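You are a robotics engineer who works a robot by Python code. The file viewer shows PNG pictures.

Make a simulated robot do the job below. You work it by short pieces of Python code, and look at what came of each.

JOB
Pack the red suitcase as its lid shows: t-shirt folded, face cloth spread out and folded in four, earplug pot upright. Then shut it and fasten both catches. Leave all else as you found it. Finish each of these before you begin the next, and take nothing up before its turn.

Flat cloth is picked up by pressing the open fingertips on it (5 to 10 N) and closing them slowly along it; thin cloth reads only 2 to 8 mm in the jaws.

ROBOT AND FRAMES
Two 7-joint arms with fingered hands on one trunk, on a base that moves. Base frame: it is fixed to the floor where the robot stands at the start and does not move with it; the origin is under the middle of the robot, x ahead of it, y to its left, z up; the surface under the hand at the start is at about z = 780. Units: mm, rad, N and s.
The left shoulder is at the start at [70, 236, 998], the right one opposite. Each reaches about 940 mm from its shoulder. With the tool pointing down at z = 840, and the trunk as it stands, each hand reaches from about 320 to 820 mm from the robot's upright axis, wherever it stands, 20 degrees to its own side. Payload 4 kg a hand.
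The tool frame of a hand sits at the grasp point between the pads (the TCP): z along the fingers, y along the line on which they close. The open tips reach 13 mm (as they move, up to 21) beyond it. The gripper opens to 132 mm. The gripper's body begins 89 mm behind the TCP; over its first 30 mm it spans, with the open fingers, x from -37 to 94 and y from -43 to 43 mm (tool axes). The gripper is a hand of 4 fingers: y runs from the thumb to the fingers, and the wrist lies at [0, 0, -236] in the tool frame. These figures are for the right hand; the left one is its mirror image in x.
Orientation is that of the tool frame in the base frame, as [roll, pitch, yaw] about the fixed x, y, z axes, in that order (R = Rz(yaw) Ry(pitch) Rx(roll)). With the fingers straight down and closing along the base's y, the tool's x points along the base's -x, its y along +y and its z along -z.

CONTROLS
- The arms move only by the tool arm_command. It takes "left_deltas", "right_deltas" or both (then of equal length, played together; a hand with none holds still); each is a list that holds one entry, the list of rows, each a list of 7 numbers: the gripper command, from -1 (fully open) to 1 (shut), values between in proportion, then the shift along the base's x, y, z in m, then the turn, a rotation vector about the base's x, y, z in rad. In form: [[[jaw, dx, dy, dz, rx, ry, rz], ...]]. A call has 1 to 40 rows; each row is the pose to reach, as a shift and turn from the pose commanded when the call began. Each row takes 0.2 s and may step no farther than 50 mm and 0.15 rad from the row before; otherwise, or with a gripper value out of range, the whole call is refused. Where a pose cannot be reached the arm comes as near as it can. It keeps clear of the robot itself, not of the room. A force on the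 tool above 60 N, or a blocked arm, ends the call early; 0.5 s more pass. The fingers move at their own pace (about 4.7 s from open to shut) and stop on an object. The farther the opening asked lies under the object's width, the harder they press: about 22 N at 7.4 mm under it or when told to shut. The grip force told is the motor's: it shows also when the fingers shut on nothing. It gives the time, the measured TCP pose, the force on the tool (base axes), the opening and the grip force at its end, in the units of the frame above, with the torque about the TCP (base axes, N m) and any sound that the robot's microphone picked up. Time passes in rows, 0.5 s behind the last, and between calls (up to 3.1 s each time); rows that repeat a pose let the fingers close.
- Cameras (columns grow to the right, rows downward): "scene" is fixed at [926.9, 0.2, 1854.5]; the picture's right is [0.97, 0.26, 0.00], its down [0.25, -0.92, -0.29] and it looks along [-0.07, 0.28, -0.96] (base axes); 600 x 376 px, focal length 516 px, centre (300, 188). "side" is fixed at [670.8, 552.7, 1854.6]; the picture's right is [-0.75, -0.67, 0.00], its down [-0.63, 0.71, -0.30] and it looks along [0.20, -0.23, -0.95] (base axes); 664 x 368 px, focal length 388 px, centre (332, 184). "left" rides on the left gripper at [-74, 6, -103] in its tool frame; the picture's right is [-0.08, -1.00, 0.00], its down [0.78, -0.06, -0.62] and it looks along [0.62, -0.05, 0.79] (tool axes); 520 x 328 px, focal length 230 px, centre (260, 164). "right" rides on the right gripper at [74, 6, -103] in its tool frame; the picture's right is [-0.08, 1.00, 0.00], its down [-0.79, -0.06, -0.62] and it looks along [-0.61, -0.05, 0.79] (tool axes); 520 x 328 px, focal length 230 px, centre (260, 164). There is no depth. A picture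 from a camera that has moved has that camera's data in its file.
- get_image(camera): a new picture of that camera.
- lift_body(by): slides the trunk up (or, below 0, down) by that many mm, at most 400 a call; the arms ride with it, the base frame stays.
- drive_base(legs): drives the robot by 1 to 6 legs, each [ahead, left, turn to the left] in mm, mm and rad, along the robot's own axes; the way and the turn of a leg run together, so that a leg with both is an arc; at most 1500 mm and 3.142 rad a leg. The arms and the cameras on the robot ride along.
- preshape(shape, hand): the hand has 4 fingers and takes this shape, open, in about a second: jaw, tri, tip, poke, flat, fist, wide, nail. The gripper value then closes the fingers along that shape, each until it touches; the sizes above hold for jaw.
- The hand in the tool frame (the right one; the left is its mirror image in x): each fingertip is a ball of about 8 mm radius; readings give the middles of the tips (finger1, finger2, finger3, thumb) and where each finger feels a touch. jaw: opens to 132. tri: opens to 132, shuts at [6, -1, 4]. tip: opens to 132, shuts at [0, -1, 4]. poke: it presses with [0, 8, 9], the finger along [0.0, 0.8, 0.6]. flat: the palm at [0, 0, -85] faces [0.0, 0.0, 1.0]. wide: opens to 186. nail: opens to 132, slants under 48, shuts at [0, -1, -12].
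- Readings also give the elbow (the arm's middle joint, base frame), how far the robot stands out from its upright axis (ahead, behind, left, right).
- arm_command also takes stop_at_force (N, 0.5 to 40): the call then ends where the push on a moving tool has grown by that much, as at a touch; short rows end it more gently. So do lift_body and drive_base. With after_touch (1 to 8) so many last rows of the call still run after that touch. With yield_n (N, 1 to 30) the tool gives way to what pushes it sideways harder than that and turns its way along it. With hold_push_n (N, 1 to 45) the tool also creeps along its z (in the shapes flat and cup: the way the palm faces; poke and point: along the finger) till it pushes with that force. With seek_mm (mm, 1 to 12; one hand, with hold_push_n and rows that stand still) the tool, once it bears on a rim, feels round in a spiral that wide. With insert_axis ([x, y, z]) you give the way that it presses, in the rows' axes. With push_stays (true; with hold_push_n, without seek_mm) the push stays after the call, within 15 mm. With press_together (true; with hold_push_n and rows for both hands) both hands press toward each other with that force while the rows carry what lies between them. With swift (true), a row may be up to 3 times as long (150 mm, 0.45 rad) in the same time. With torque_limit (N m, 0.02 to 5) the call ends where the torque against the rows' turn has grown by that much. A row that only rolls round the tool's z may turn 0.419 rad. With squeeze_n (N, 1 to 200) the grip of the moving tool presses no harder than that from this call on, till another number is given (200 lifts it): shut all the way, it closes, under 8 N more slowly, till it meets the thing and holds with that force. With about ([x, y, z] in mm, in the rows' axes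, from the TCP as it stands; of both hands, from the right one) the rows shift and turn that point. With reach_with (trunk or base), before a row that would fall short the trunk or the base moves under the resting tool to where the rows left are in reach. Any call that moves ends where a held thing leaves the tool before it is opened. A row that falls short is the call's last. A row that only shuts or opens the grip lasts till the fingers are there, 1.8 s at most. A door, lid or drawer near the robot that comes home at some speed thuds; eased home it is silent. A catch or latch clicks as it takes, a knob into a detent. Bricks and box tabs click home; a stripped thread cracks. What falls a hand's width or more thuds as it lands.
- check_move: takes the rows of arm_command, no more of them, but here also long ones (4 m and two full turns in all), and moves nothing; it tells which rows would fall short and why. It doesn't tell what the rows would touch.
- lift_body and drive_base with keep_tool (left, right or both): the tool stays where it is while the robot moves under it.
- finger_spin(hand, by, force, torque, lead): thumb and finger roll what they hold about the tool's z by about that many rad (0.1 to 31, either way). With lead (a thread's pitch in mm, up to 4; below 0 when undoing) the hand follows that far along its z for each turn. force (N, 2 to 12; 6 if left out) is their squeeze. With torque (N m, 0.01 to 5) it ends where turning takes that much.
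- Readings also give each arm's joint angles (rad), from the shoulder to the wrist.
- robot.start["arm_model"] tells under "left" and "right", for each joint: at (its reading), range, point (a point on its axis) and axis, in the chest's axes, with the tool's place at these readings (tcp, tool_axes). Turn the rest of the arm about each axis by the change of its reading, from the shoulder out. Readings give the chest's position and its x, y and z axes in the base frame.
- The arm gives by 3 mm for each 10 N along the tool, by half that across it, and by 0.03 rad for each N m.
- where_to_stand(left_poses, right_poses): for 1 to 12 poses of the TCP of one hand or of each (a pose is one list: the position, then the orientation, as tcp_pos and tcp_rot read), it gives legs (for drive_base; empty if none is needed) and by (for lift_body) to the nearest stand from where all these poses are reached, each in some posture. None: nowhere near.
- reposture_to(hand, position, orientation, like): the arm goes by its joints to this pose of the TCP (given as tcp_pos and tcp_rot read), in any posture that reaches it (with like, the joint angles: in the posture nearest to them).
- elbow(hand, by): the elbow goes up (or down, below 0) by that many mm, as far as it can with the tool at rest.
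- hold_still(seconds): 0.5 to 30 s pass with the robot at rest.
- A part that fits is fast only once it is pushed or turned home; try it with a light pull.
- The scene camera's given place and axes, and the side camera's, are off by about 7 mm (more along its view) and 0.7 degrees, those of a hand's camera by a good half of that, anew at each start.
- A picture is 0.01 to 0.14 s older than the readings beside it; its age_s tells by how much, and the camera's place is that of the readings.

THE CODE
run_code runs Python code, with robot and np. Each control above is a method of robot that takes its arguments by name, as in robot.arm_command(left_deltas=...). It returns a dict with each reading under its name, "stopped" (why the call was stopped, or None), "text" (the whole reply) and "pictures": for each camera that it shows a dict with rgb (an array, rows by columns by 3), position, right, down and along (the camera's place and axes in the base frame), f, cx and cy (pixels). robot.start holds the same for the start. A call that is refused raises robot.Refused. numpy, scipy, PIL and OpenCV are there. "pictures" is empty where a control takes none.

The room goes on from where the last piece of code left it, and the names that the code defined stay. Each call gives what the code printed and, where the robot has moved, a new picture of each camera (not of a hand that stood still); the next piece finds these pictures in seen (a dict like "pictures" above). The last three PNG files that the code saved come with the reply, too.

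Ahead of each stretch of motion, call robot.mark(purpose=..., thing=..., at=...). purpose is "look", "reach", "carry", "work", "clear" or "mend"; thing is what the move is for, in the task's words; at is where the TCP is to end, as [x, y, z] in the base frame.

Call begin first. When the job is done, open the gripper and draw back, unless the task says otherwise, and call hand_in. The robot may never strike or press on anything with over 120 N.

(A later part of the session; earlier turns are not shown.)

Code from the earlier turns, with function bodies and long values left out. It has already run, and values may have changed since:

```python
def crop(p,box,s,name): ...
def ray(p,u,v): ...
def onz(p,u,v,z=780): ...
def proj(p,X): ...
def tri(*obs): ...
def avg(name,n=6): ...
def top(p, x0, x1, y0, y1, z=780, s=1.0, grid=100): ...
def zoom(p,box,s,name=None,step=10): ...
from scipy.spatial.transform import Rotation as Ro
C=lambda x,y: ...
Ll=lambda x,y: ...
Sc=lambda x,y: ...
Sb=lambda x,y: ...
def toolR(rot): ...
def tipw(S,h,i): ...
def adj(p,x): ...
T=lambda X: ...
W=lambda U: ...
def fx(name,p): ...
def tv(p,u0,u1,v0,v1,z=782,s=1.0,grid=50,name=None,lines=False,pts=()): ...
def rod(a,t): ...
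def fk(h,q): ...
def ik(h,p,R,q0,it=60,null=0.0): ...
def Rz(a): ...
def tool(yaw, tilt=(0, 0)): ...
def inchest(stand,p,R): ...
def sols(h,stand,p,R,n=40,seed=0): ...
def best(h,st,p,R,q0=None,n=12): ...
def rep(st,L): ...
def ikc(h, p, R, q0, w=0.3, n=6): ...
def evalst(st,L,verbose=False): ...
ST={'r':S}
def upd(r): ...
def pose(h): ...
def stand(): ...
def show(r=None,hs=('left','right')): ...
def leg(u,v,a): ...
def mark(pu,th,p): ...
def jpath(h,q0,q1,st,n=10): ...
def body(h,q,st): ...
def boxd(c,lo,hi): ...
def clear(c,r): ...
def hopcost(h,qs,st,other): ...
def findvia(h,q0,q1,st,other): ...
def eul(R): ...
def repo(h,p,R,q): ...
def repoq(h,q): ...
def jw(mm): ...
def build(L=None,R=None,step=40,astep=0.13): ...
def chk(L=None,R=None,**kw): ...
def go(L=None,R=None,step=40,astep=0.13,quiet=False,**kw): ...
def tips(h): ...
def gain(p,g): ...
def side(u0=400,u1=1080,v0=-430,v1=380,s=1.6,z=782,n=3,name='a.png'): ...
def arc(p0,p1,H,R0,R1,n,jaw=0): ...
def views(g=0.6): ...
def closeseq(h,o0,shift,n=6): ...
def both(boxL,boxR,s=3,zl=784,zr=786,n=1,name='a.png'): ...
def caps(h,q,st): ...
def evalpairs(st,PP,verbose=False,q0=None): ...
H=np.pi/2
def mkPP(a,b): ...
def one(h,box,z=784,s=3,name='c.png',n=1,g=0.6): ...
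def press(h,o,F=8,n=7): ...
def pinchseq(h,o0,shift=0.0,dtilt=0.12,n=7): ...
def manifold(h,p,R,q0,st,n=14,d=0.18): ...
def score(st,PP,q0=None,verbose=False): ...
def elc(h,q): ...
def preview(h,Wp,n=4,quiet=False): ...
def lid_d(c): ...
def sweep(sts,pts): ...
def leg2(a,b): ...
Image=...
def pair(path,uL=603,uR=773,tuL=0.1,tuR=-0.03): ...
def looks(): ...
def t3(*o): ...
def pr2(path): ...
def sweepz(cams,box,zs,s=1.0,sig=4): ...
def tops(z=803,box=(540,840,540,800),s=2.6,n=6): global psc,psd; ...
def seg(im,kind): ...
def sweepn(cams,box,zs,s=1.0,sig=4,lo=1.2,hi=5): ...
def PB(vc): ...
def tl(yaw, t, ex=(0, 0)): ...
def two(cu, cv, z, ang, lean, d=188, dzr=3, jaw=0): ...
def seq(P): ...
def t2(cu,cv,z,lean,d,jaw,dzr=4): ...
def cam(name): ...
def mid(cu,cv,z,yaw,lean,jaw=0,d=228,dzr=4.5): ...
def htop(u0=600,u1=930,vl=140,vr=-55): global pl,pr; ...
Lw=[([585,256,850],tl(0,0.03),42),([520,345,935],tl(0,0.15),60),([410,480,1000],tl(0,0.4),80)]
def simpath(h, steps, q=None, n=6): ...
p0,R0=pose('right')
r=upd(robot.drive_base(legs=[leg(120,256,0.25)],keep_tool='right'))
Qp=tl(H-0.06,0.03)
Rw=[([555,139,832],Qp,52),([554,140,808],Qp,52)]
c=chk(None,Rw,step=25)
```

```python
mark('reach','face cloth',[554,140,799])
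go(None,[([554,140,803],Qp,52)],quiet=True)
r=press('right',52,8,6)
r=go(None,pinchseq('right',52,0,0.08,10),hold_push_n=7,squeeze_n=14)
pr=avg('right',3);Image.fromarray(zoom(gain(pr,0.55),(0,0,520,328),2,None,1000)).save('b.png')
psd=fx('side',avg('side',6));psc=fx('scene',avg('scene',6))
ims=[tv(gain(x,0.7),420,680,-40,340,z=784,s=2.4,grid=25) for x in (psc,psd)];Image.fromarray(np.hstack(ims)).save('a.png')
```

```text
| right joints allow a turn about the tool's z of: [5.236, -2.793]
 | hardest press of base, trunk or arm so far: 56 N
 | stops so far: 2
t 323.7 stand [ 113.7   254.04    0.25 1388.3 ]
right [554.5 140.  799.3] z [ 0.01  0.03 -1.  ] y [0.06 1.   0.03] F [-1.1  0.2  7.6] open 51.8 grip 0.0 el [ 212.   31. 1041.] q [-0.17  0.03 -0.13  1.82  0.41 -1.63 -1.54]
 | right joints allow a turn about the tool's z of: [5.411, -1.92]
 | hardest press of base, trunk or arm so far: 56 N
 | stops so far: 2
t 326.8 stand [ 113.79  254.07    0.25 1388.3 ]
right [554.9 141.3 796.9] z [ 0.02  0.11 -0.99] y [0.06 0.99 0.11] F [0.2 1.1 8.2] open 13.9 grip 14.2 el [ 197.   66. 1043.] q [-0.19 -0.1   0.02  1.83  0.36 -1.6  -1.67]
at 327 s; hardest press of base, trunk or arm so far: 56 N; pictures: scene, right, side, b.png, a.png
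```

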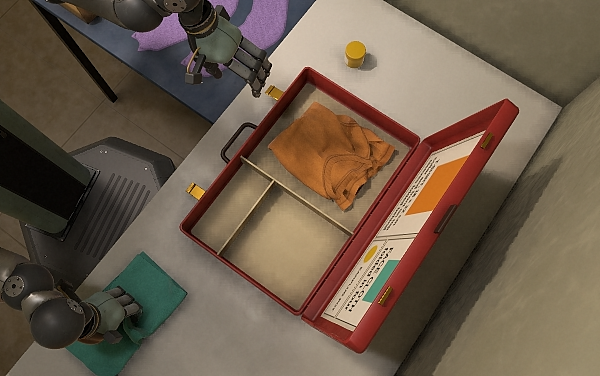

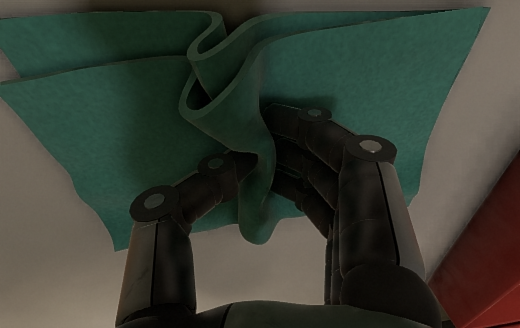

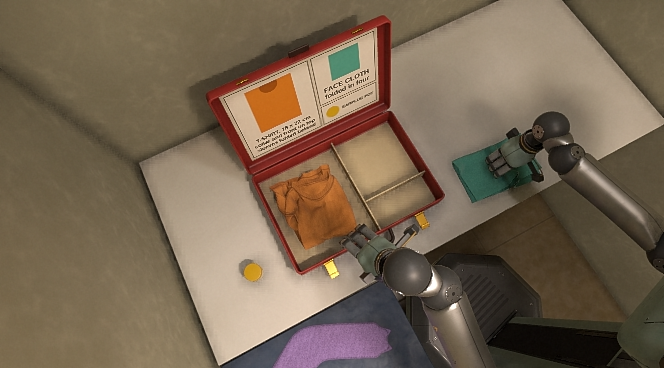

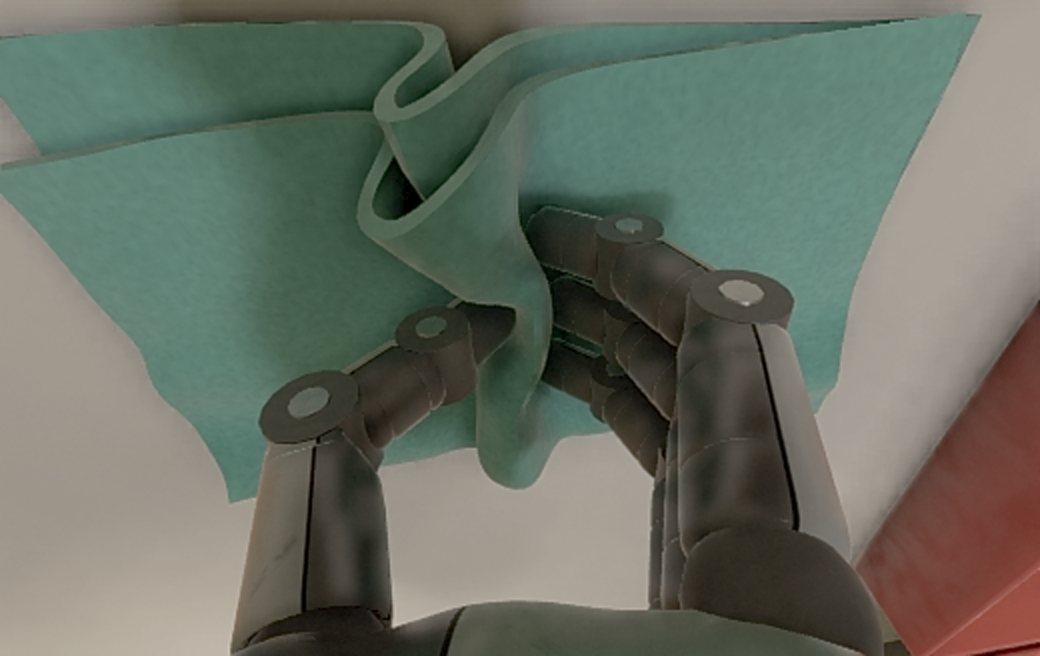

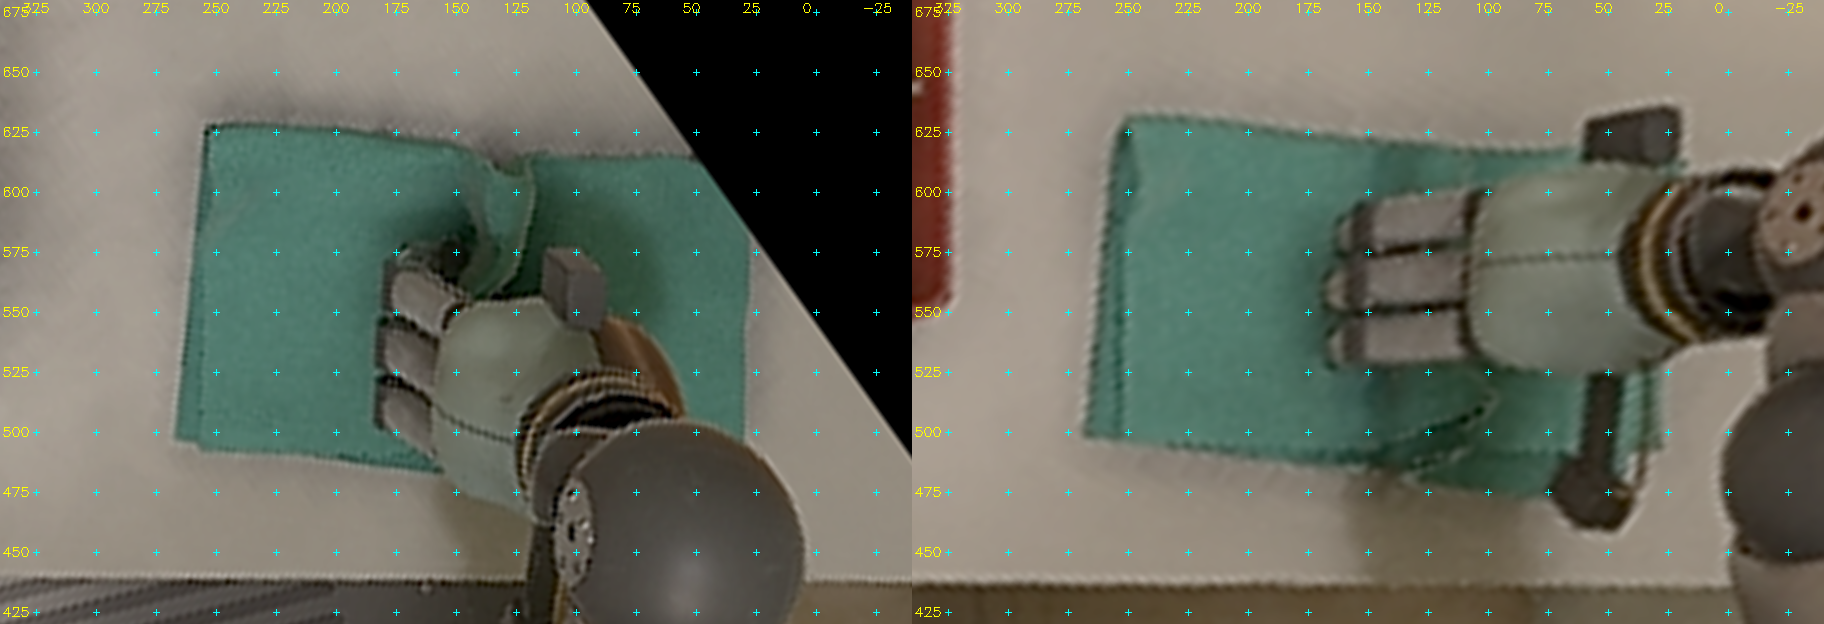

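```python
p,R=pose('right')
mark('work','face cloth',[556,142,930])
go(None,[(p+[0,0,2.5],R,0,3),(p+[0,0,8],R,0,2),(p+[0,0,35],R,0,3)],squeeze_n=14)
pr=avg('right',3);Image.fromarray(zoom(gain(pr,0.55),(0,0,520,328),2,None,1000)).save('b.png')
```

```text
| right joints allow a turn about the tool's z of: [5.236, -1.396]
 | hardest press of base, trunk or arm so far: 56 N
 | stops so far: 2
t 328.9 stand [ 113.79  254.07    0.25 1388.3 ]
right [554.1 140.2 828.6] z [ 0.02  0.11 -0.99] y [0.06 0.99 0.11] F [ 0.1  1.  -0.6] open 7.8 grip 13.9 el [ 199.   53. 1042.] q [-0.19 -0.05 -0.02  1.92  0.37 -1.69 -1.62]
at 329 s; hardest press of base, trunk or arm so far: 56 N; pictures: scene, right, side, b.png
```

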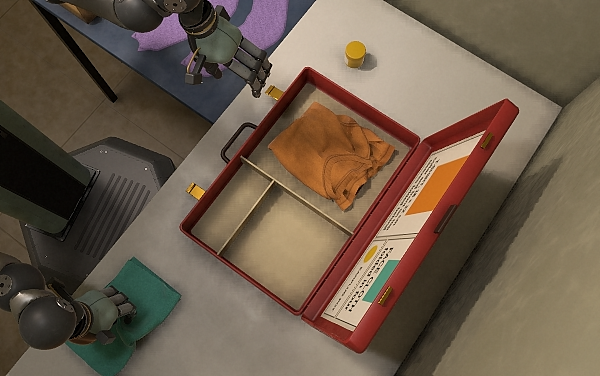

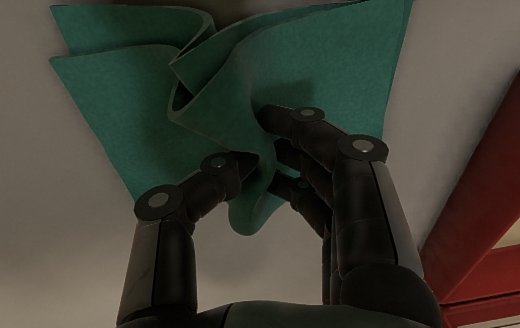

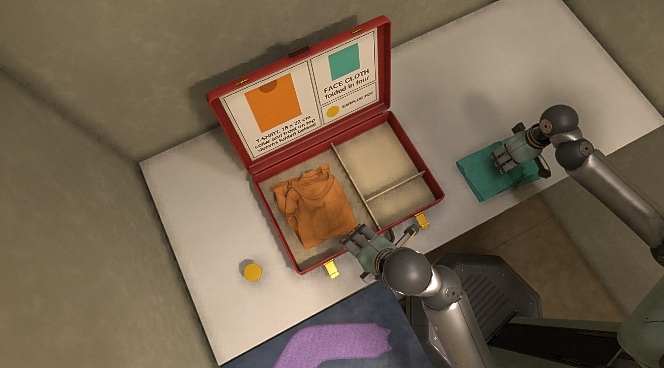

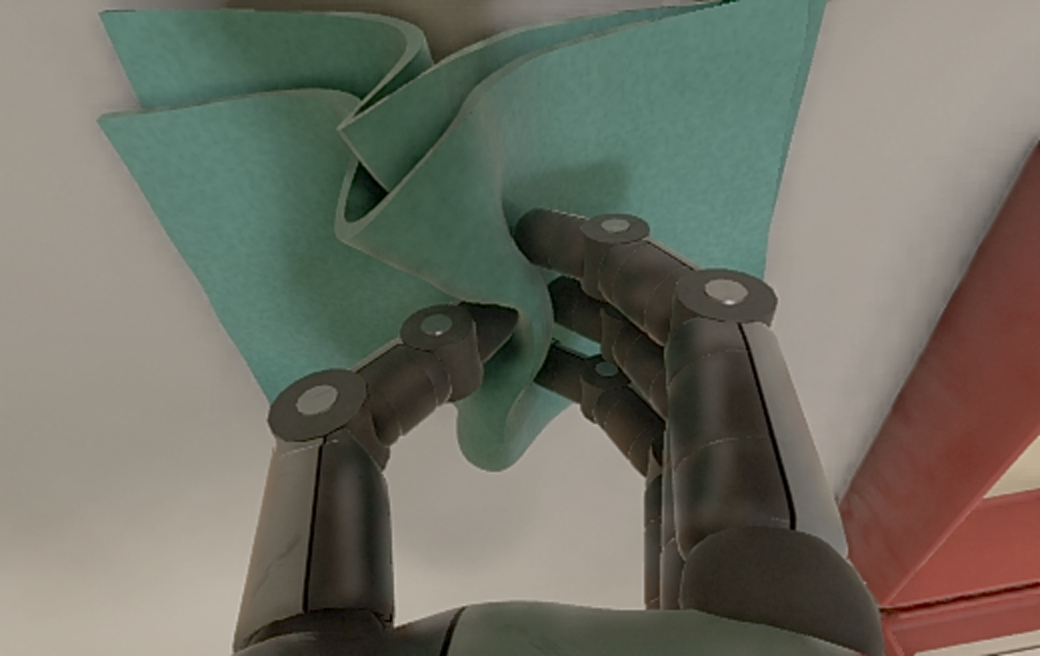

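```python
p,R=pose('right')
Rw=[([556,141,880],R,0),([562,146,935],tl(H-0.04,0.03,(-0.06,0)),0)]
print(preview('right',Rw))
c=chk(None,Rw,step=20)
if 'every row' in c['text']:
    go(None,Rw,step=20)
    pr=avg('right',3);pr=avg('right',3);Image.fromarray(zoom(gain(pr,0.55),(0,0,520,328),2,None,1000)).save('b.png')
    psd=fx('side',avg('side',6));psc=fx('scene',avg('scene',6))
    a=zoom(gain(psd,0.7),(465,105,575,215),7,None,10);b=zoom(gain(psc,0.7),(50,266,180,376),7,None,10)
    Image.fromarray(np.hstack([a,b])).save('a.png')
```

```text
right [556. 141. 880.] True [-0.16  0.01 -0.07  2.03  0.37 -1.84 -1.55] el [ 214.   34. 1040.] chest [  43. -238. -348.]
right [562. 146. 935.] True [-0.1   0.15 -0.21  2.14  0.33 -1.97 -1.35] el [ 247.   -4. 1043.] chest [  66. -283. -346.]
223
rows 6
every row is in reach
right fingertips at the last pose, as now bent (base frame): [[560.0, -45.0, 930.0], [584.0, -47.0, 929.0], [602.0, -63.0, 933.0], [574.0, -69.0, 932.0]]
 | right joints allow a turn about the tool's z of: [4.538, -1.745]
 | hardest press of base, trunk or arm so far: 56 N
 | stops so far: 2
t 330.6 stand [ 113.79  254.07    0.25 1388.1 ]
right [562.3 146.  935.7] z [ 0.06  0.03 -1.  ] y [0.04 1.   0.03] F [ 0.4  1.  -0.6] open 7.1 grip 13.8 el [ 246.   -4. 1043.] q [-0.1   0.15 -0.2   2.15  0.33 -1.98 -1.35]
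at 332 s; hardest press of base, trunk or arm so far: 56 N; pictures: scene, right, side, b.png, a.png
```

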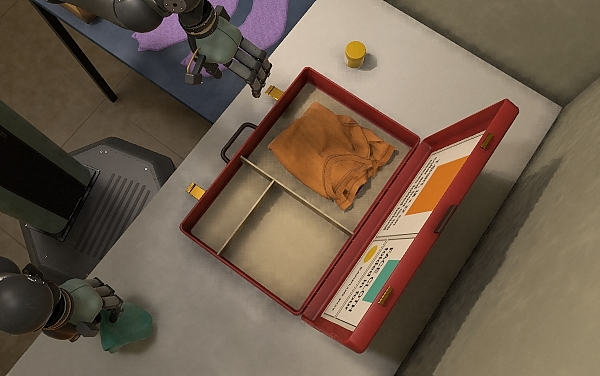

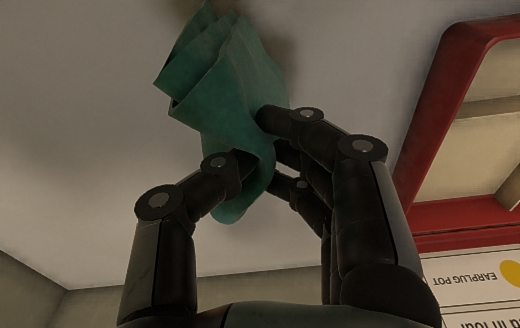

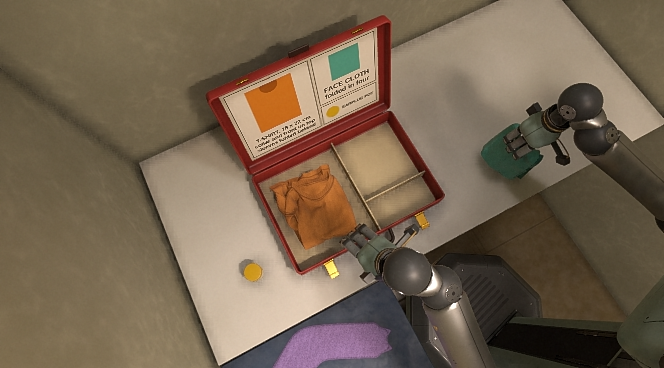

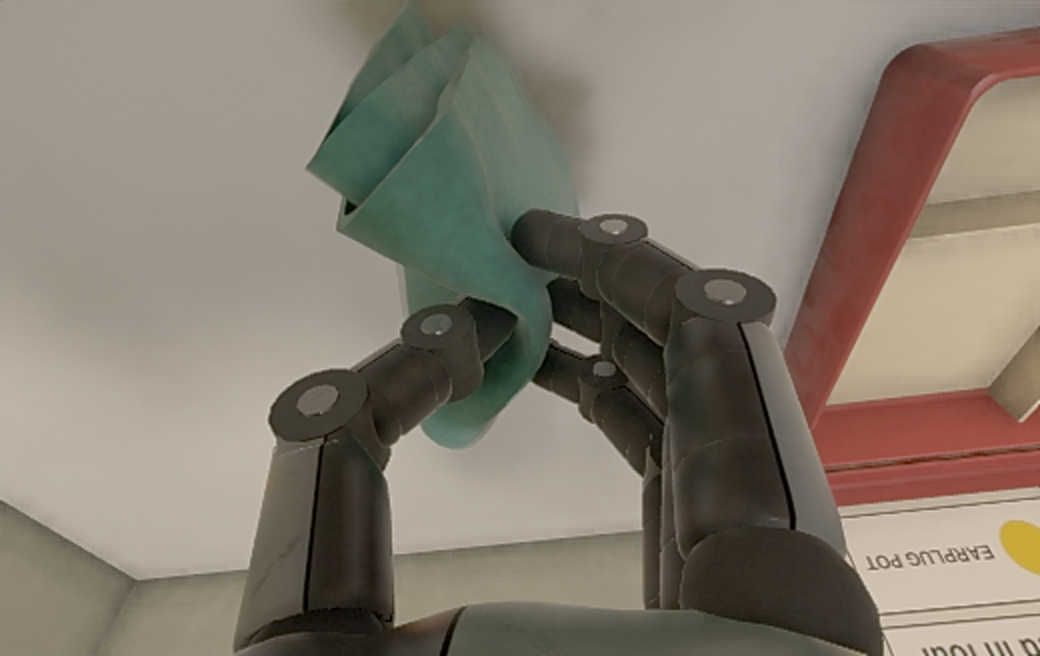

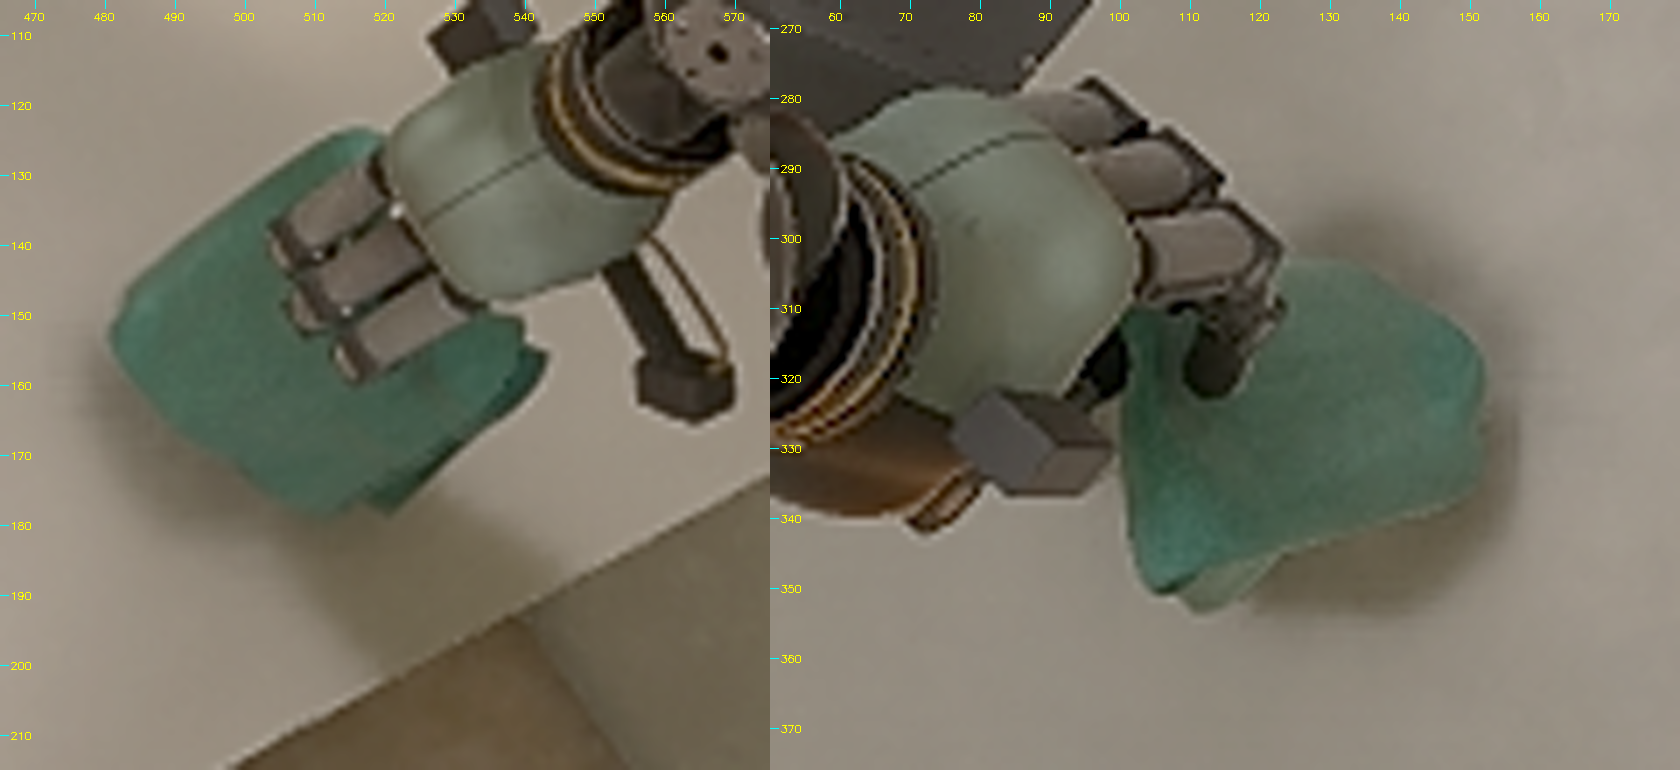

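```python
pc=np.array([74,6,-103.]);ri=np.array([-0.08,1,0.]);dn=np.array([-0.79,-0.06,-0.62]);al=np.array([-0.61,-0.05,0.79])
def tp(u,v,x):
    d=al+ri*(u-260)/230+dn*(v-164)/230;return (pc+d*(x-pc[0])/d[0]).round()
print(tp(305,114,32),tp(362,146,33),tp(217,162,9),tp(158,200,10))
A=np.array(stand());B=(320,256,0.78,1388)
Q0=tl(H,0.05,(-0.08,0))
simpath('right',[(A,([730,255,930],Q0)),(B,([730,255,930],Q0)),(B,([730,300,905],tl(H,0.05,(-0.05,0)))),(B,([730,350,878],tl(H,0))),(B,([730,440,836],tl(H,-0.12))),(B,([730,486,822],tl(H,-0.2)))]);
```

```text
[ 32.  21. -17.] [ 33.  34. -44.] [  9. -20. -15.] [ 10. -40. -39.]
[ 113.79  254.07    0.25 1388.1 ] [730. 255. 930.] True [ 0.41 -0.04 -0.23  1.48  0.29 -1.8  -1.37] chest el [ 234. -217. -306.] hand [ 598. -150. -458.]
[ 320.    256.      0.78 1388.  ] [730. 255. 930.] True [-0.51  0.23 -0.06  2.43  0.53 -1.85 -1.12] chest el [ -70. -315. -311.] hand [ 291. -289. -458.]
[ 320.    256.      0.78 1388.  ] [730. 300. 905.] True [-0.4   0.22 -0.15  2.3   0.49 -1.84 -1.04] chest el [ -34. -308. -326.] hand [ 322. -257. -483.]
[ 320.    256.      0.78 1388.  ] [730. 350. 878.] True [-0.23  0.2  -0.26  2.11  0.46 -1.87 -0.93] chest el [  19. -299. -340.] hand [ 358. -222. -510.]
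[ 320.    256.      0.78 1388.  ] [730. 440. 836.] True [ 0.05  0.14 -0.47  1.74  0.41 -1.86 -0.73] chest el [ 113. -273. -344.] hand [ 421. -158. -552.]
[ 320.    256.      0.78 1388.  ] [730. 486. 822.] True [ 0.2   0.07 -0.55  1.5   0.39 -1.86 -0.66] chest el [ 165. -244. -335.] hand [ 453. -125. -566.]
at 332 s; hardest press of base, trunk or arm so far: 56 N; pictures: none, as the robot has not moved
```

```python
Rw=[([650,200,938],Q0,0),([730,272,928],Q0,0)]
print(preview('right',Rw))
c=chk(None,Rw,step=28)
if 'every row' in c['text']:
    mark('carry','face cloth',[730,486,822])
    go(None,Rw,step=28,quiet=True)
    r=upd(robot.drive_base(legs=[leg(320,256,0.76)],keep_tool='right'));show(r)
    pr=avg('right',3);pr=avg('right',3);Image.fromarray(zoom(gain(pr,0.55),(0,0,520,328),2,None,1000)).save('b.png')
    tops(z=800,box=(600,860,200,580),s=2.2)
```

```text
right [650. 200. 938.] True [ 0.16  0.06 -0.23  1.85  0.3  -1.92 -1.38] el [ 326.   49. 1051.] chest [ 155. -251. -337.]
right [730. 272. 928.] True [ 0.43 -0.05 -0.26  1.45  0.29 -1.79 -1.35] el [ 397.  108. 1086.] chest [ 239. -210. -302.]
249
rows 8
every row is in reach
right fingertips at the last pose, as now bent (base frame): [[761.0, 13.0, 923.0], [785.0, 12.0, 922.0], [803.0, -4.0, 925.0], [776.0, -11.0, 925.0]]
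 | hardest press of base, trunk or arm so far: 56 N
 | stops so far: 2
t 339.4 stand [ 320.31  258.4     0.74 1388.4 ]
left [477.6 772.7 974.9] z [ 0.22  0.2  -0.95] y [0.7  0.64 0.3 ] F [ 0.3 -1.4 -0.1] open 78.1 grip 0.0 el [ 172.  541. 1049.] q [-0.06  0.23 -0.14  2.19  0.66 -1.85 -0.42]
right [734.3 265.3 927.4] z [ 0.08  0.05 -1.  ] y [0.02 1.   0.05] F [-0.7  1.5  0.3] open 7.1 grip 14.1 el [ 503.  -15. 1073.] q [-0.45  0.26 -0.12  2.4   0.52 -1.85 -1.07]
at 342 s; hardest press of base, trunk or arm so far: 56 N; pictures: scene, right, left, side, b.png, a.png
```

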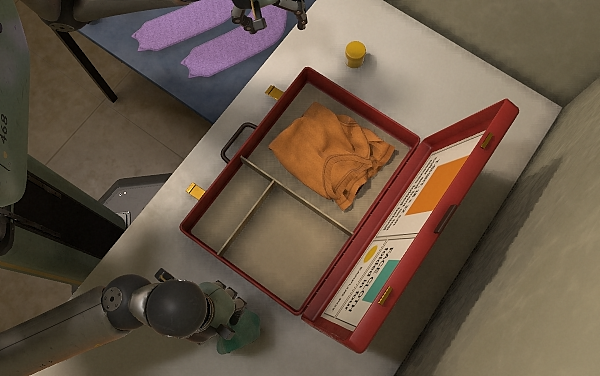

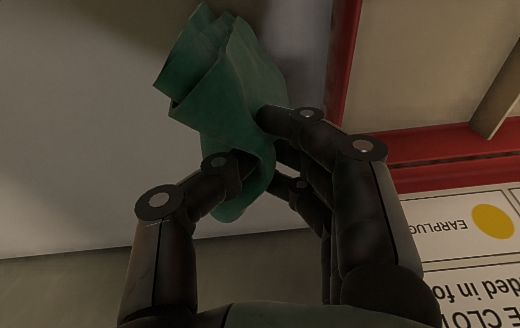

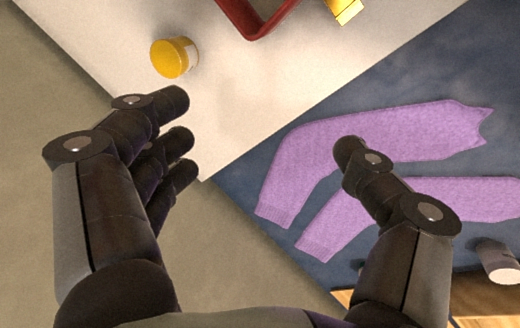

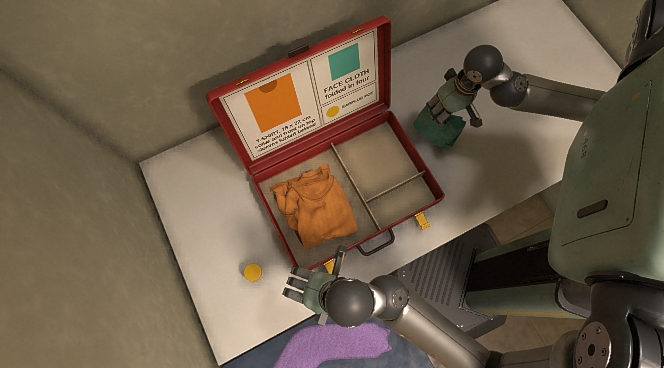

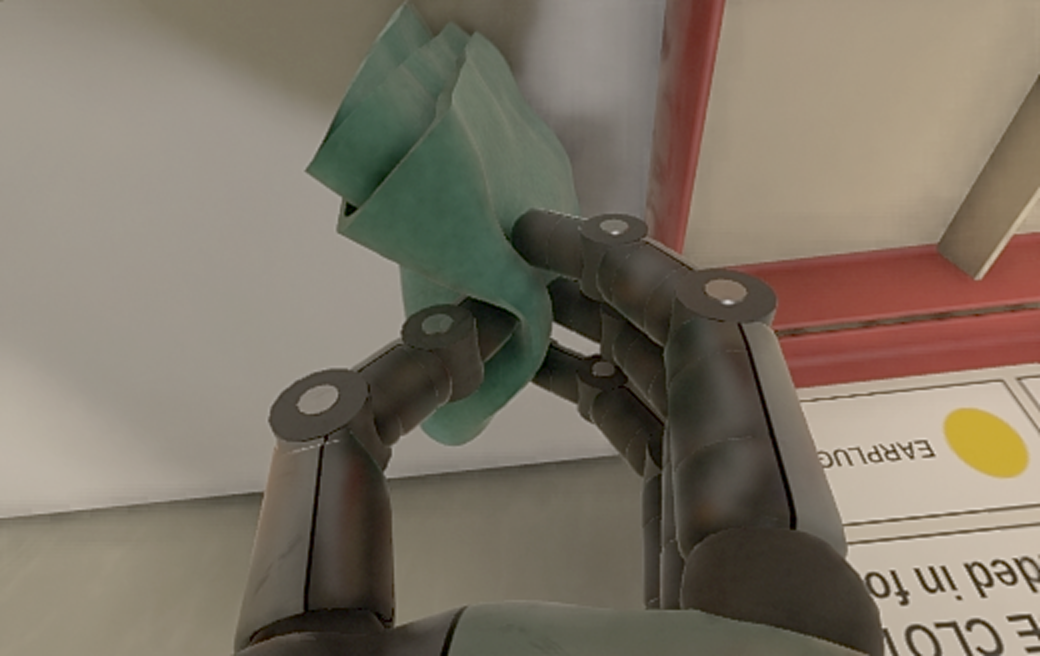

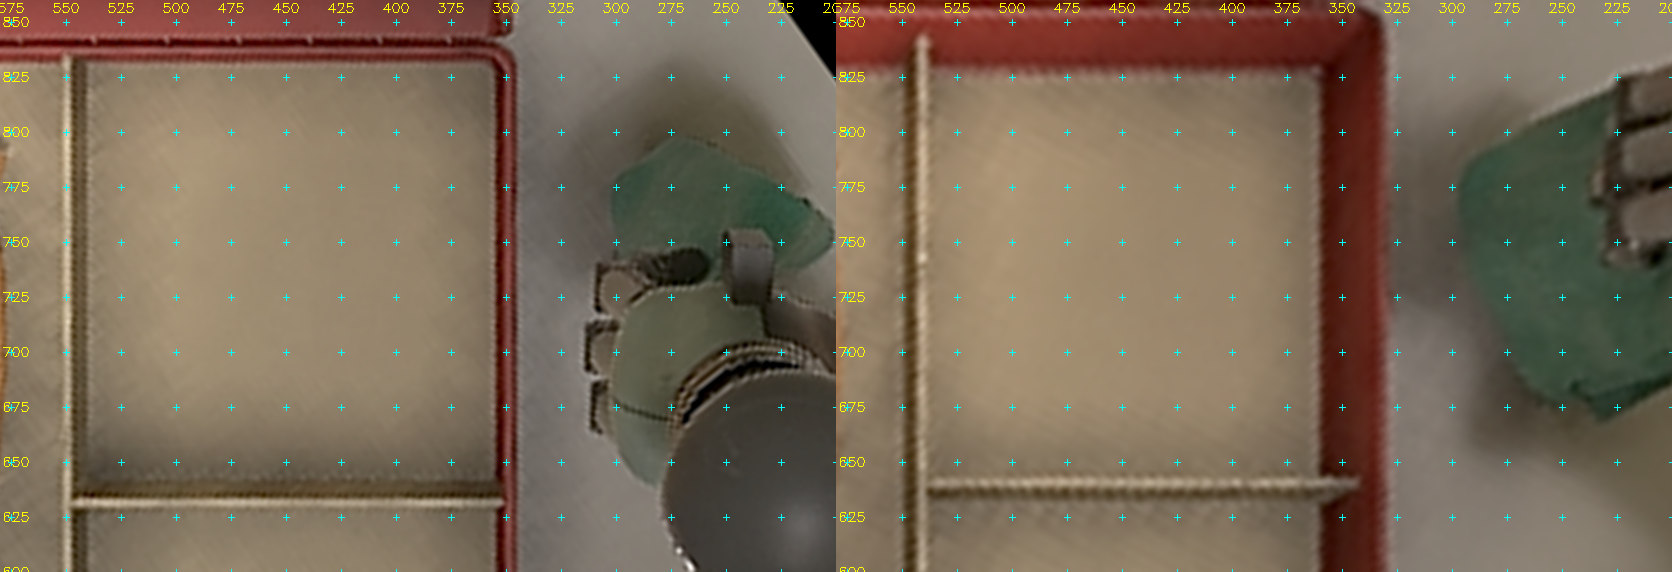

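```python
Rw=[([732,292,915],tl(H,0.04,(-0.05,0)),0),([731,328,900],tl(H,0.0,(-0.02,0)),0),([731,358,878],tl(H,-0.04),0),([731,402,858],tl(H,-0.1),0),([731,442,838],tl(H,-0.16),0),([731,470,827],tl(H,-0.2),0),([731,488,822],tl(H,-0.22),0)]
print(preview('right',Rw))
c=chk(None,Rw,step=18)
if 'every row' in c['text']:
    mark('carry','face cloth',Rw[-1][0])
    go(None,Rw,step=18)
    pr=avg('right',3);pr=avg('right',3);Image.fromarray(zoom(gain(pr,0.55),(0,0,520,328),2,None,1000)).save('b.png')
    tops(z=795,box=(600,860,320,580),s=3)
```

```text
right [732. 292. 915.] True [-0.36  0.25 -0.18  2.31  0.49 -1.88 -1.03] el [ 517.    8. 1061.] chest [ -23. -317. -327.]
right [731. 328. 900.] True [-0.24  0.25 -0.28  2.19  0.45 -1.91 -0.93] el [ 543.   37. 1052.] chest [  16. -314. -336.]
right [731. 358. 878.] True [-0.15  0.22 -0.35  2.06  0.43 -1.91 -0.87] el [ 558.   65. 1047.] chest [  46. -303. -342.]
right [731. 402. 858.] True [-0.01  0.19 -0.45  1.88  0.4  -1.9  -0.77] el [ 583.  107. 1044.] chest [  92. -289. -344.]
right [731. 442. 838.] True [ 0.11  0.13 -0.53  1.68  0.39 -1.89 -0.7 ] el [ 598.  151. 1047.] chest [ 133. -266. -341.]
right [731. 470. 827.] True [ 0.19  0.08 -0.57  1.54  0.38 -1.88 -0.67] el [ 605.  184. 1053.] chest [ 161. -247. -336.]
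right [731. 488. 822.] True [ 0.24  0.04 -0.59  1.45  0.37 -1.86 -0.65] el [ 608.  205. 1058.] chest [ 177. -233. -331.]
242
rows 18
every row is in reach
right fingertips at the last pose, as now bent (base frame): [[836.0, 213.0, 817.0], [860.0, 212.0, 812.0], [879.0, 197.0, 816.0], [852.0, 191.0, 822.0]]
 | right joints allow a turn about the tool's z of: [4.189, -2.793]
 | hardest press of base, trunk or arm so far: 56 N
 | stops so far: 2
t 349.7 stand [ 320.12  258.33    0.74 1388.5 ]
right [730.3 488.1 821.6] z [-0.   -0.21 -0.98] y [ 0.    0.98 -0.21] F [-0.   1.3  1.7] open 6.8 grip 14.0 el [ 608.  201. 1056.] q [ 0.23  0.04 -0.58  1.47  0.34 -1.87 -0.62]
at 350 s; hardest press of base, trunk or arm so far: 56 N; pictures: scene, right, side, b.png, a.png
```

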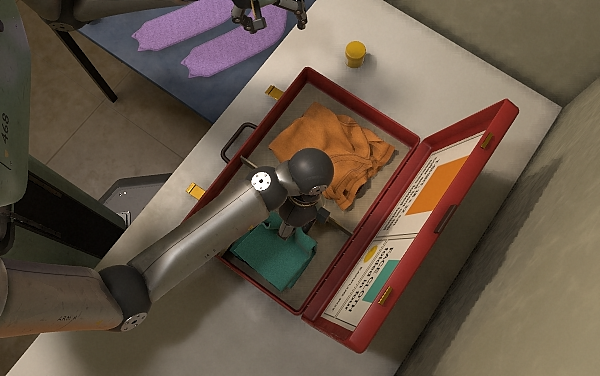

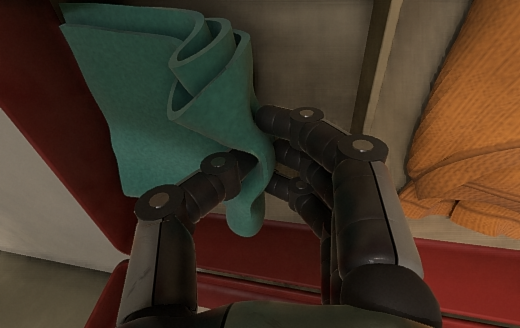

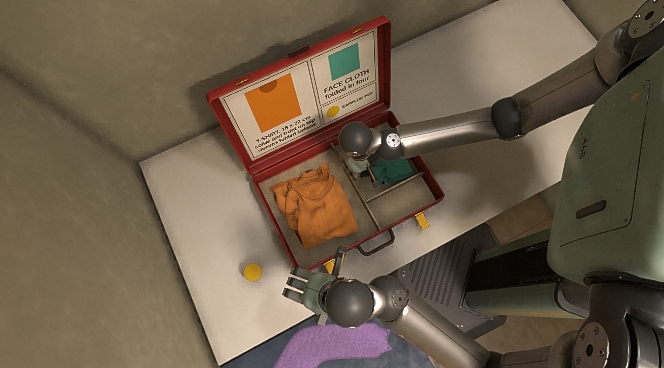

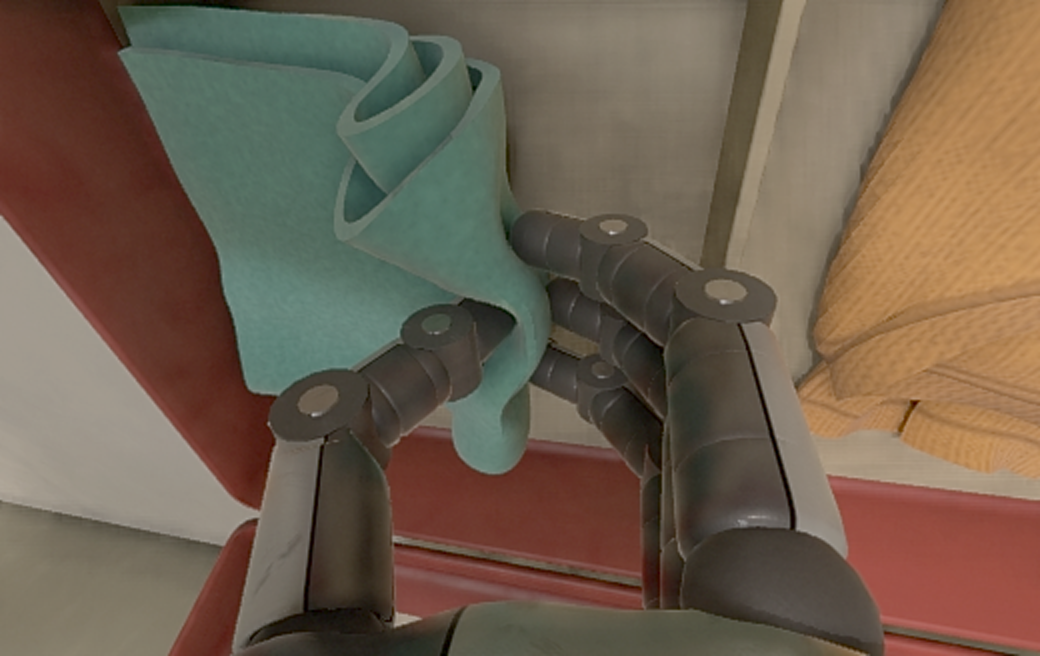

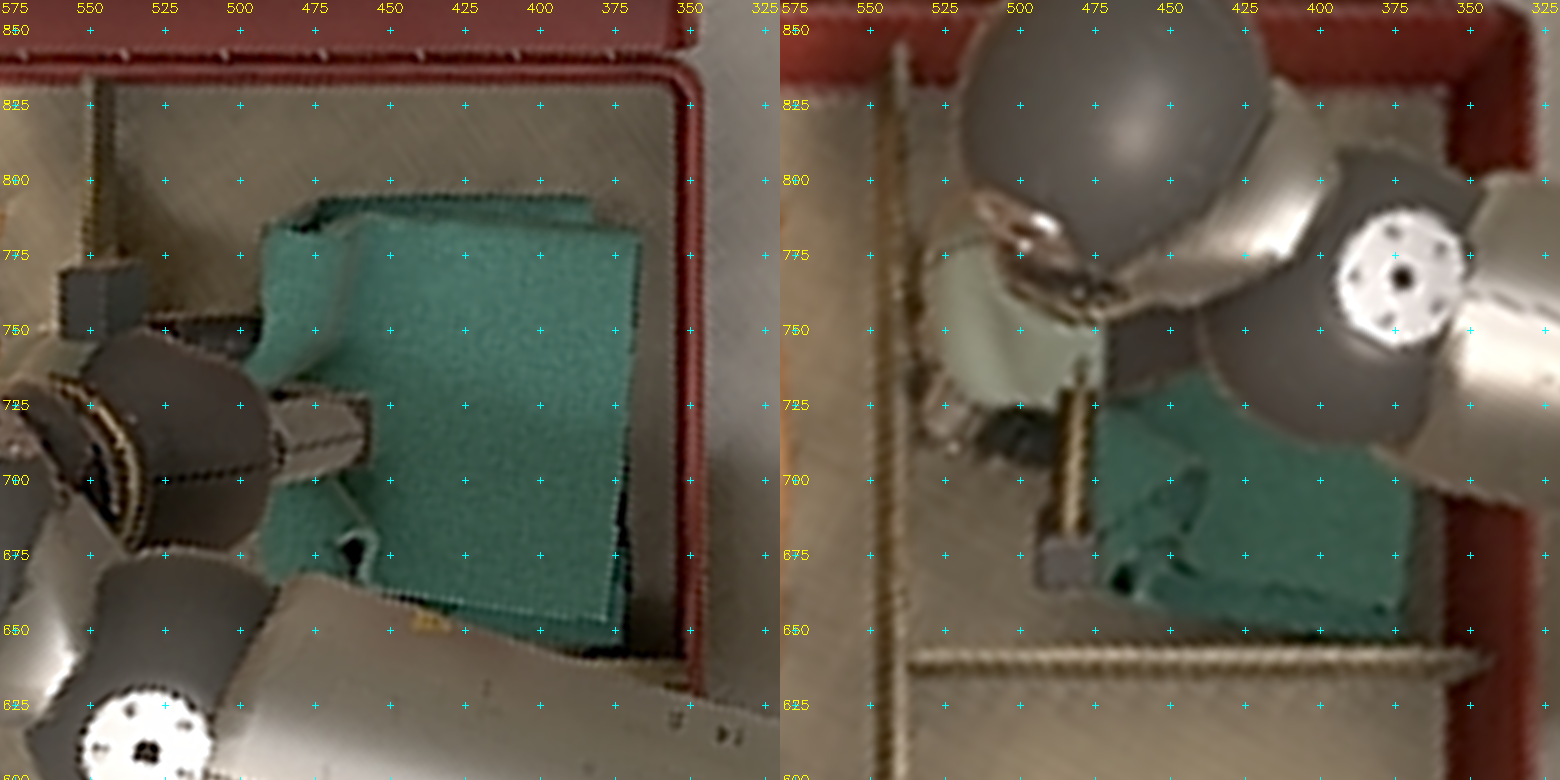

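```python
Rw=[([737,492,822],tl(H,-0.2),0,1),([738,494,822],tl(H,-0.18),14,2),([738,497,824],tl(H,-0.15),25,3)]
mark('clear','face cloth',Rw[-1][0])
go(None,Rw,step=18)
pr=avg('right',3);pr=avg('right',3);Image.fromarray(zoom(gain(pr,0.55),(0,0,520,328),2,None,1000)).save('b.png')
tops(z=797,box=(600,860,320,580),s=3)
```

```text
| right joints allow a turn about the tool's z of: [4.363, -2.967]
 | hardest press of base, trunk or arm so far: 56 N
 | stops so far: 2
t 351.2 stand [ 320.21  258.36    0.74 1388.5 ]
right [738.5 496.7 824.2] z [ 0.   -0.15 -0.99] y [-0.    0.99 -0.15] F [-0.3  1.6  1.1] open 26.0 grip 0.0 el [ 603.  200. 1055.] q [ 0.21  0.03 -0.53  1.49  0.34 -1.82 -0.66]
at 351 s; hardest press of base, trunk or arm so far: 56 N; pictures: scene, right, side, b.png, a.png
```

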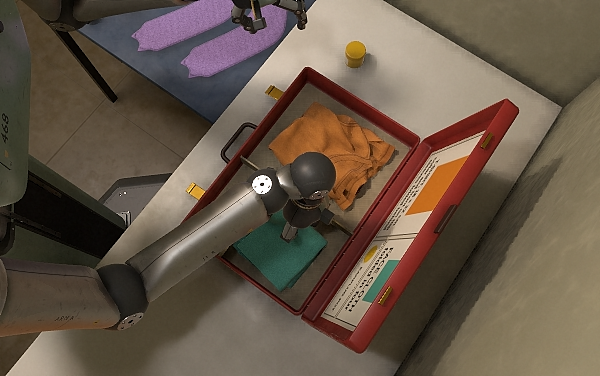

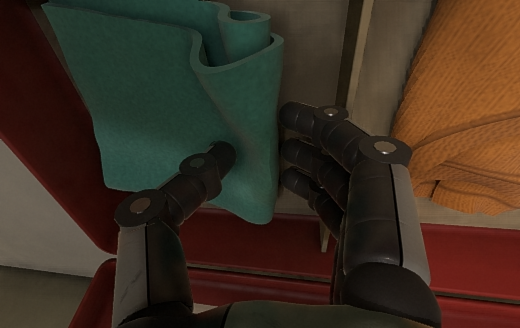

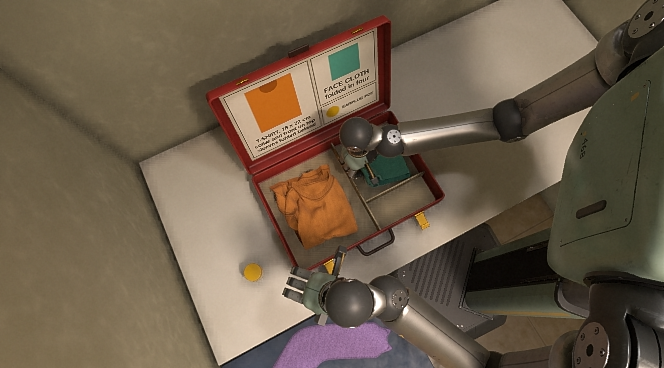

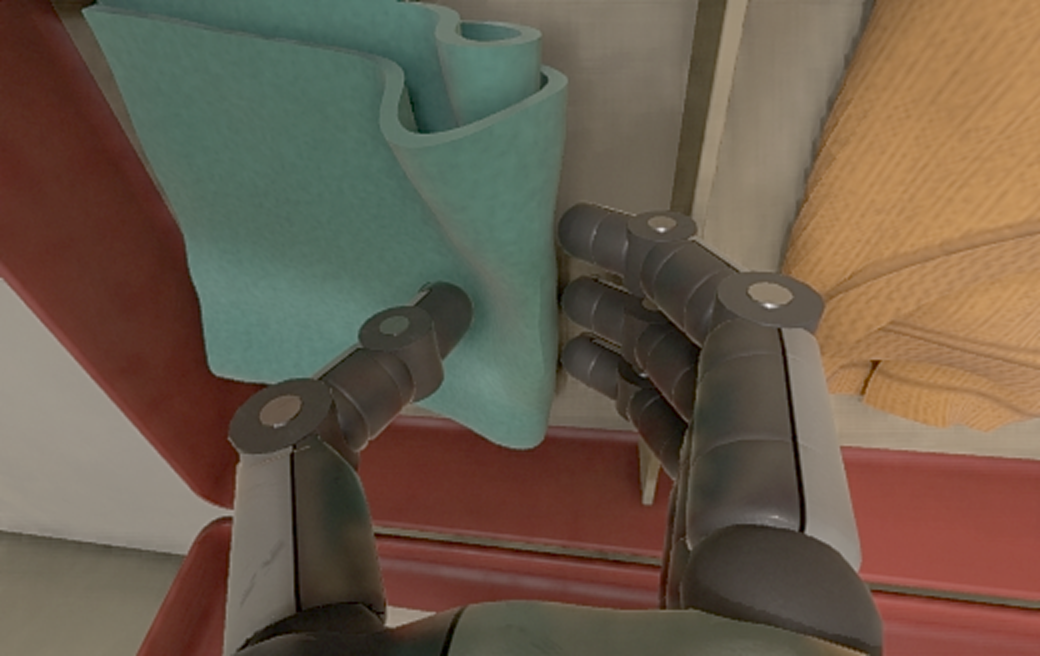

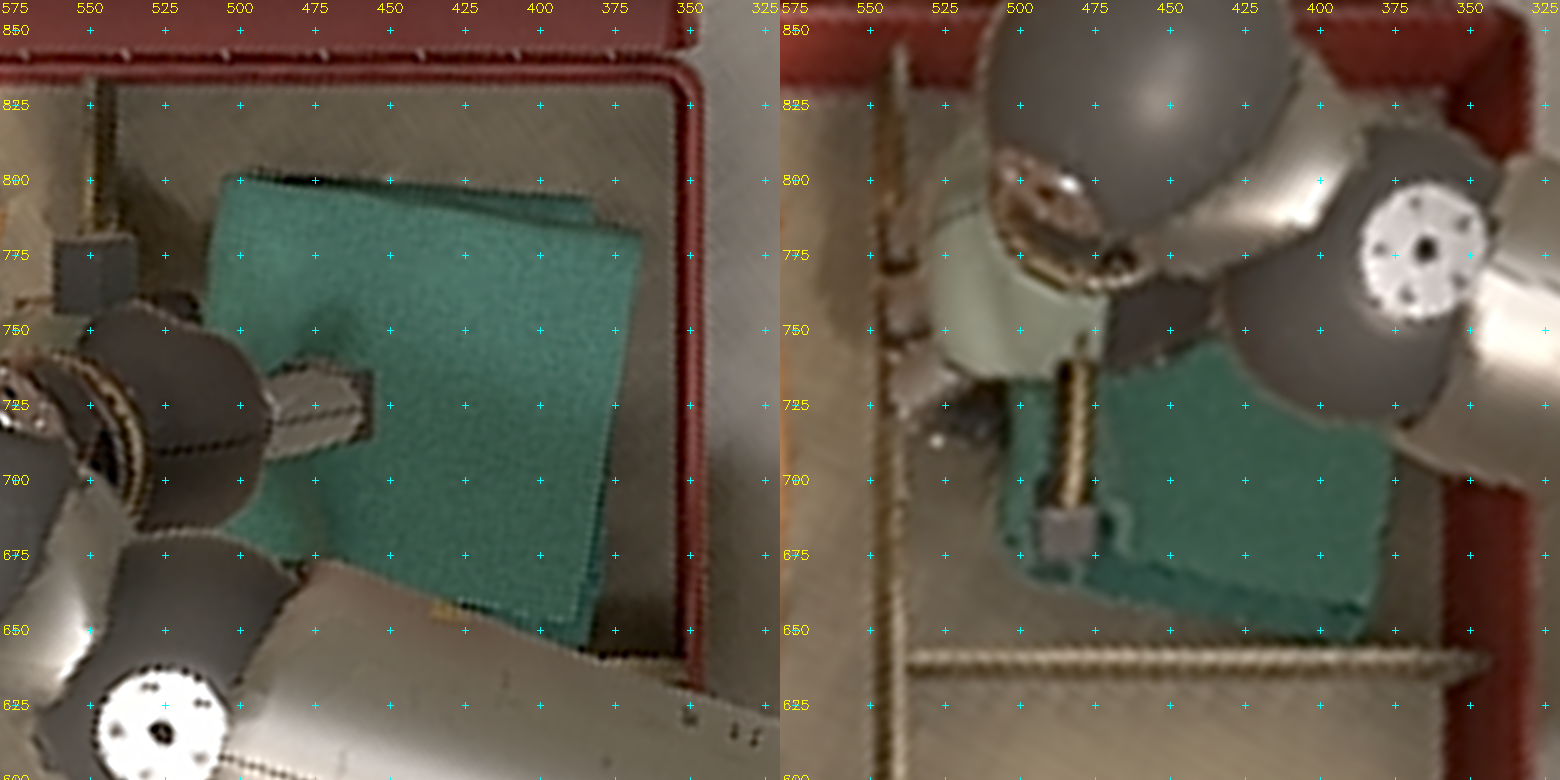

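```python
Rw=[([738,497,848],tl(H,-0.13),25),([722,478,856],tl(H,-0.1),22),([700,440,850],tl(H,-0.08),20)]
print(preview('right',Rw))
mark('work','face cloth',[698,480,814])
go(None,Rw,step=25)
pr=avg('right',3);pr=avg('right',3);Image.fromarray(zoom(gain(pr,0.55),(0,0,520,328),2,None,1000)).save('b.png')
tops(z=800,box=(600,860,320,580),s=3)
```

```text
right [738. 497. 848.] True [ 0.22  0.04 -0.52  1.55  0.34 -1.87 -0.67] el [ 603.  199. 1055.] chest [ 169. -234. -333.]
right [722. 478. 856.] True [ 0.14  0.08 -0.53  1.68  0.35 -1.88 -0.66] el [ 593.  172. 1049.] chest [ 144. -247. -340.]
right [700. 440. 850.] True [ 0.02  0.14 -0.54  1.82  0.37 -1.87 -0.66] el [ 576.  128. 1043.] chest [ 102. -269. -346.]
238
 | right joints allow a turn about the tool's z of: [4.014, -2.793]
 | hardest press of base, trunk or arm so far: 56 N
 | stops so far: 2
t 352.8 stand [ 320.21  258.36    0.74 1388.9 ]
right [699.6 440.3 849.9] z [-0.   -0.08 -1.  ] y [-0.    1.   -0.08] F [-0.7  1.8  0.8] open 21.1 grip 0.0 el [ 580.  124. 1044.] q [ 0.02  0.15 -0.56  1.84  0.41 -1.87 -0.67]
at 353 s; hardest press of base, trunk or arm so far: 56 N; pictures: scene, right, side, b.png, a.png
```

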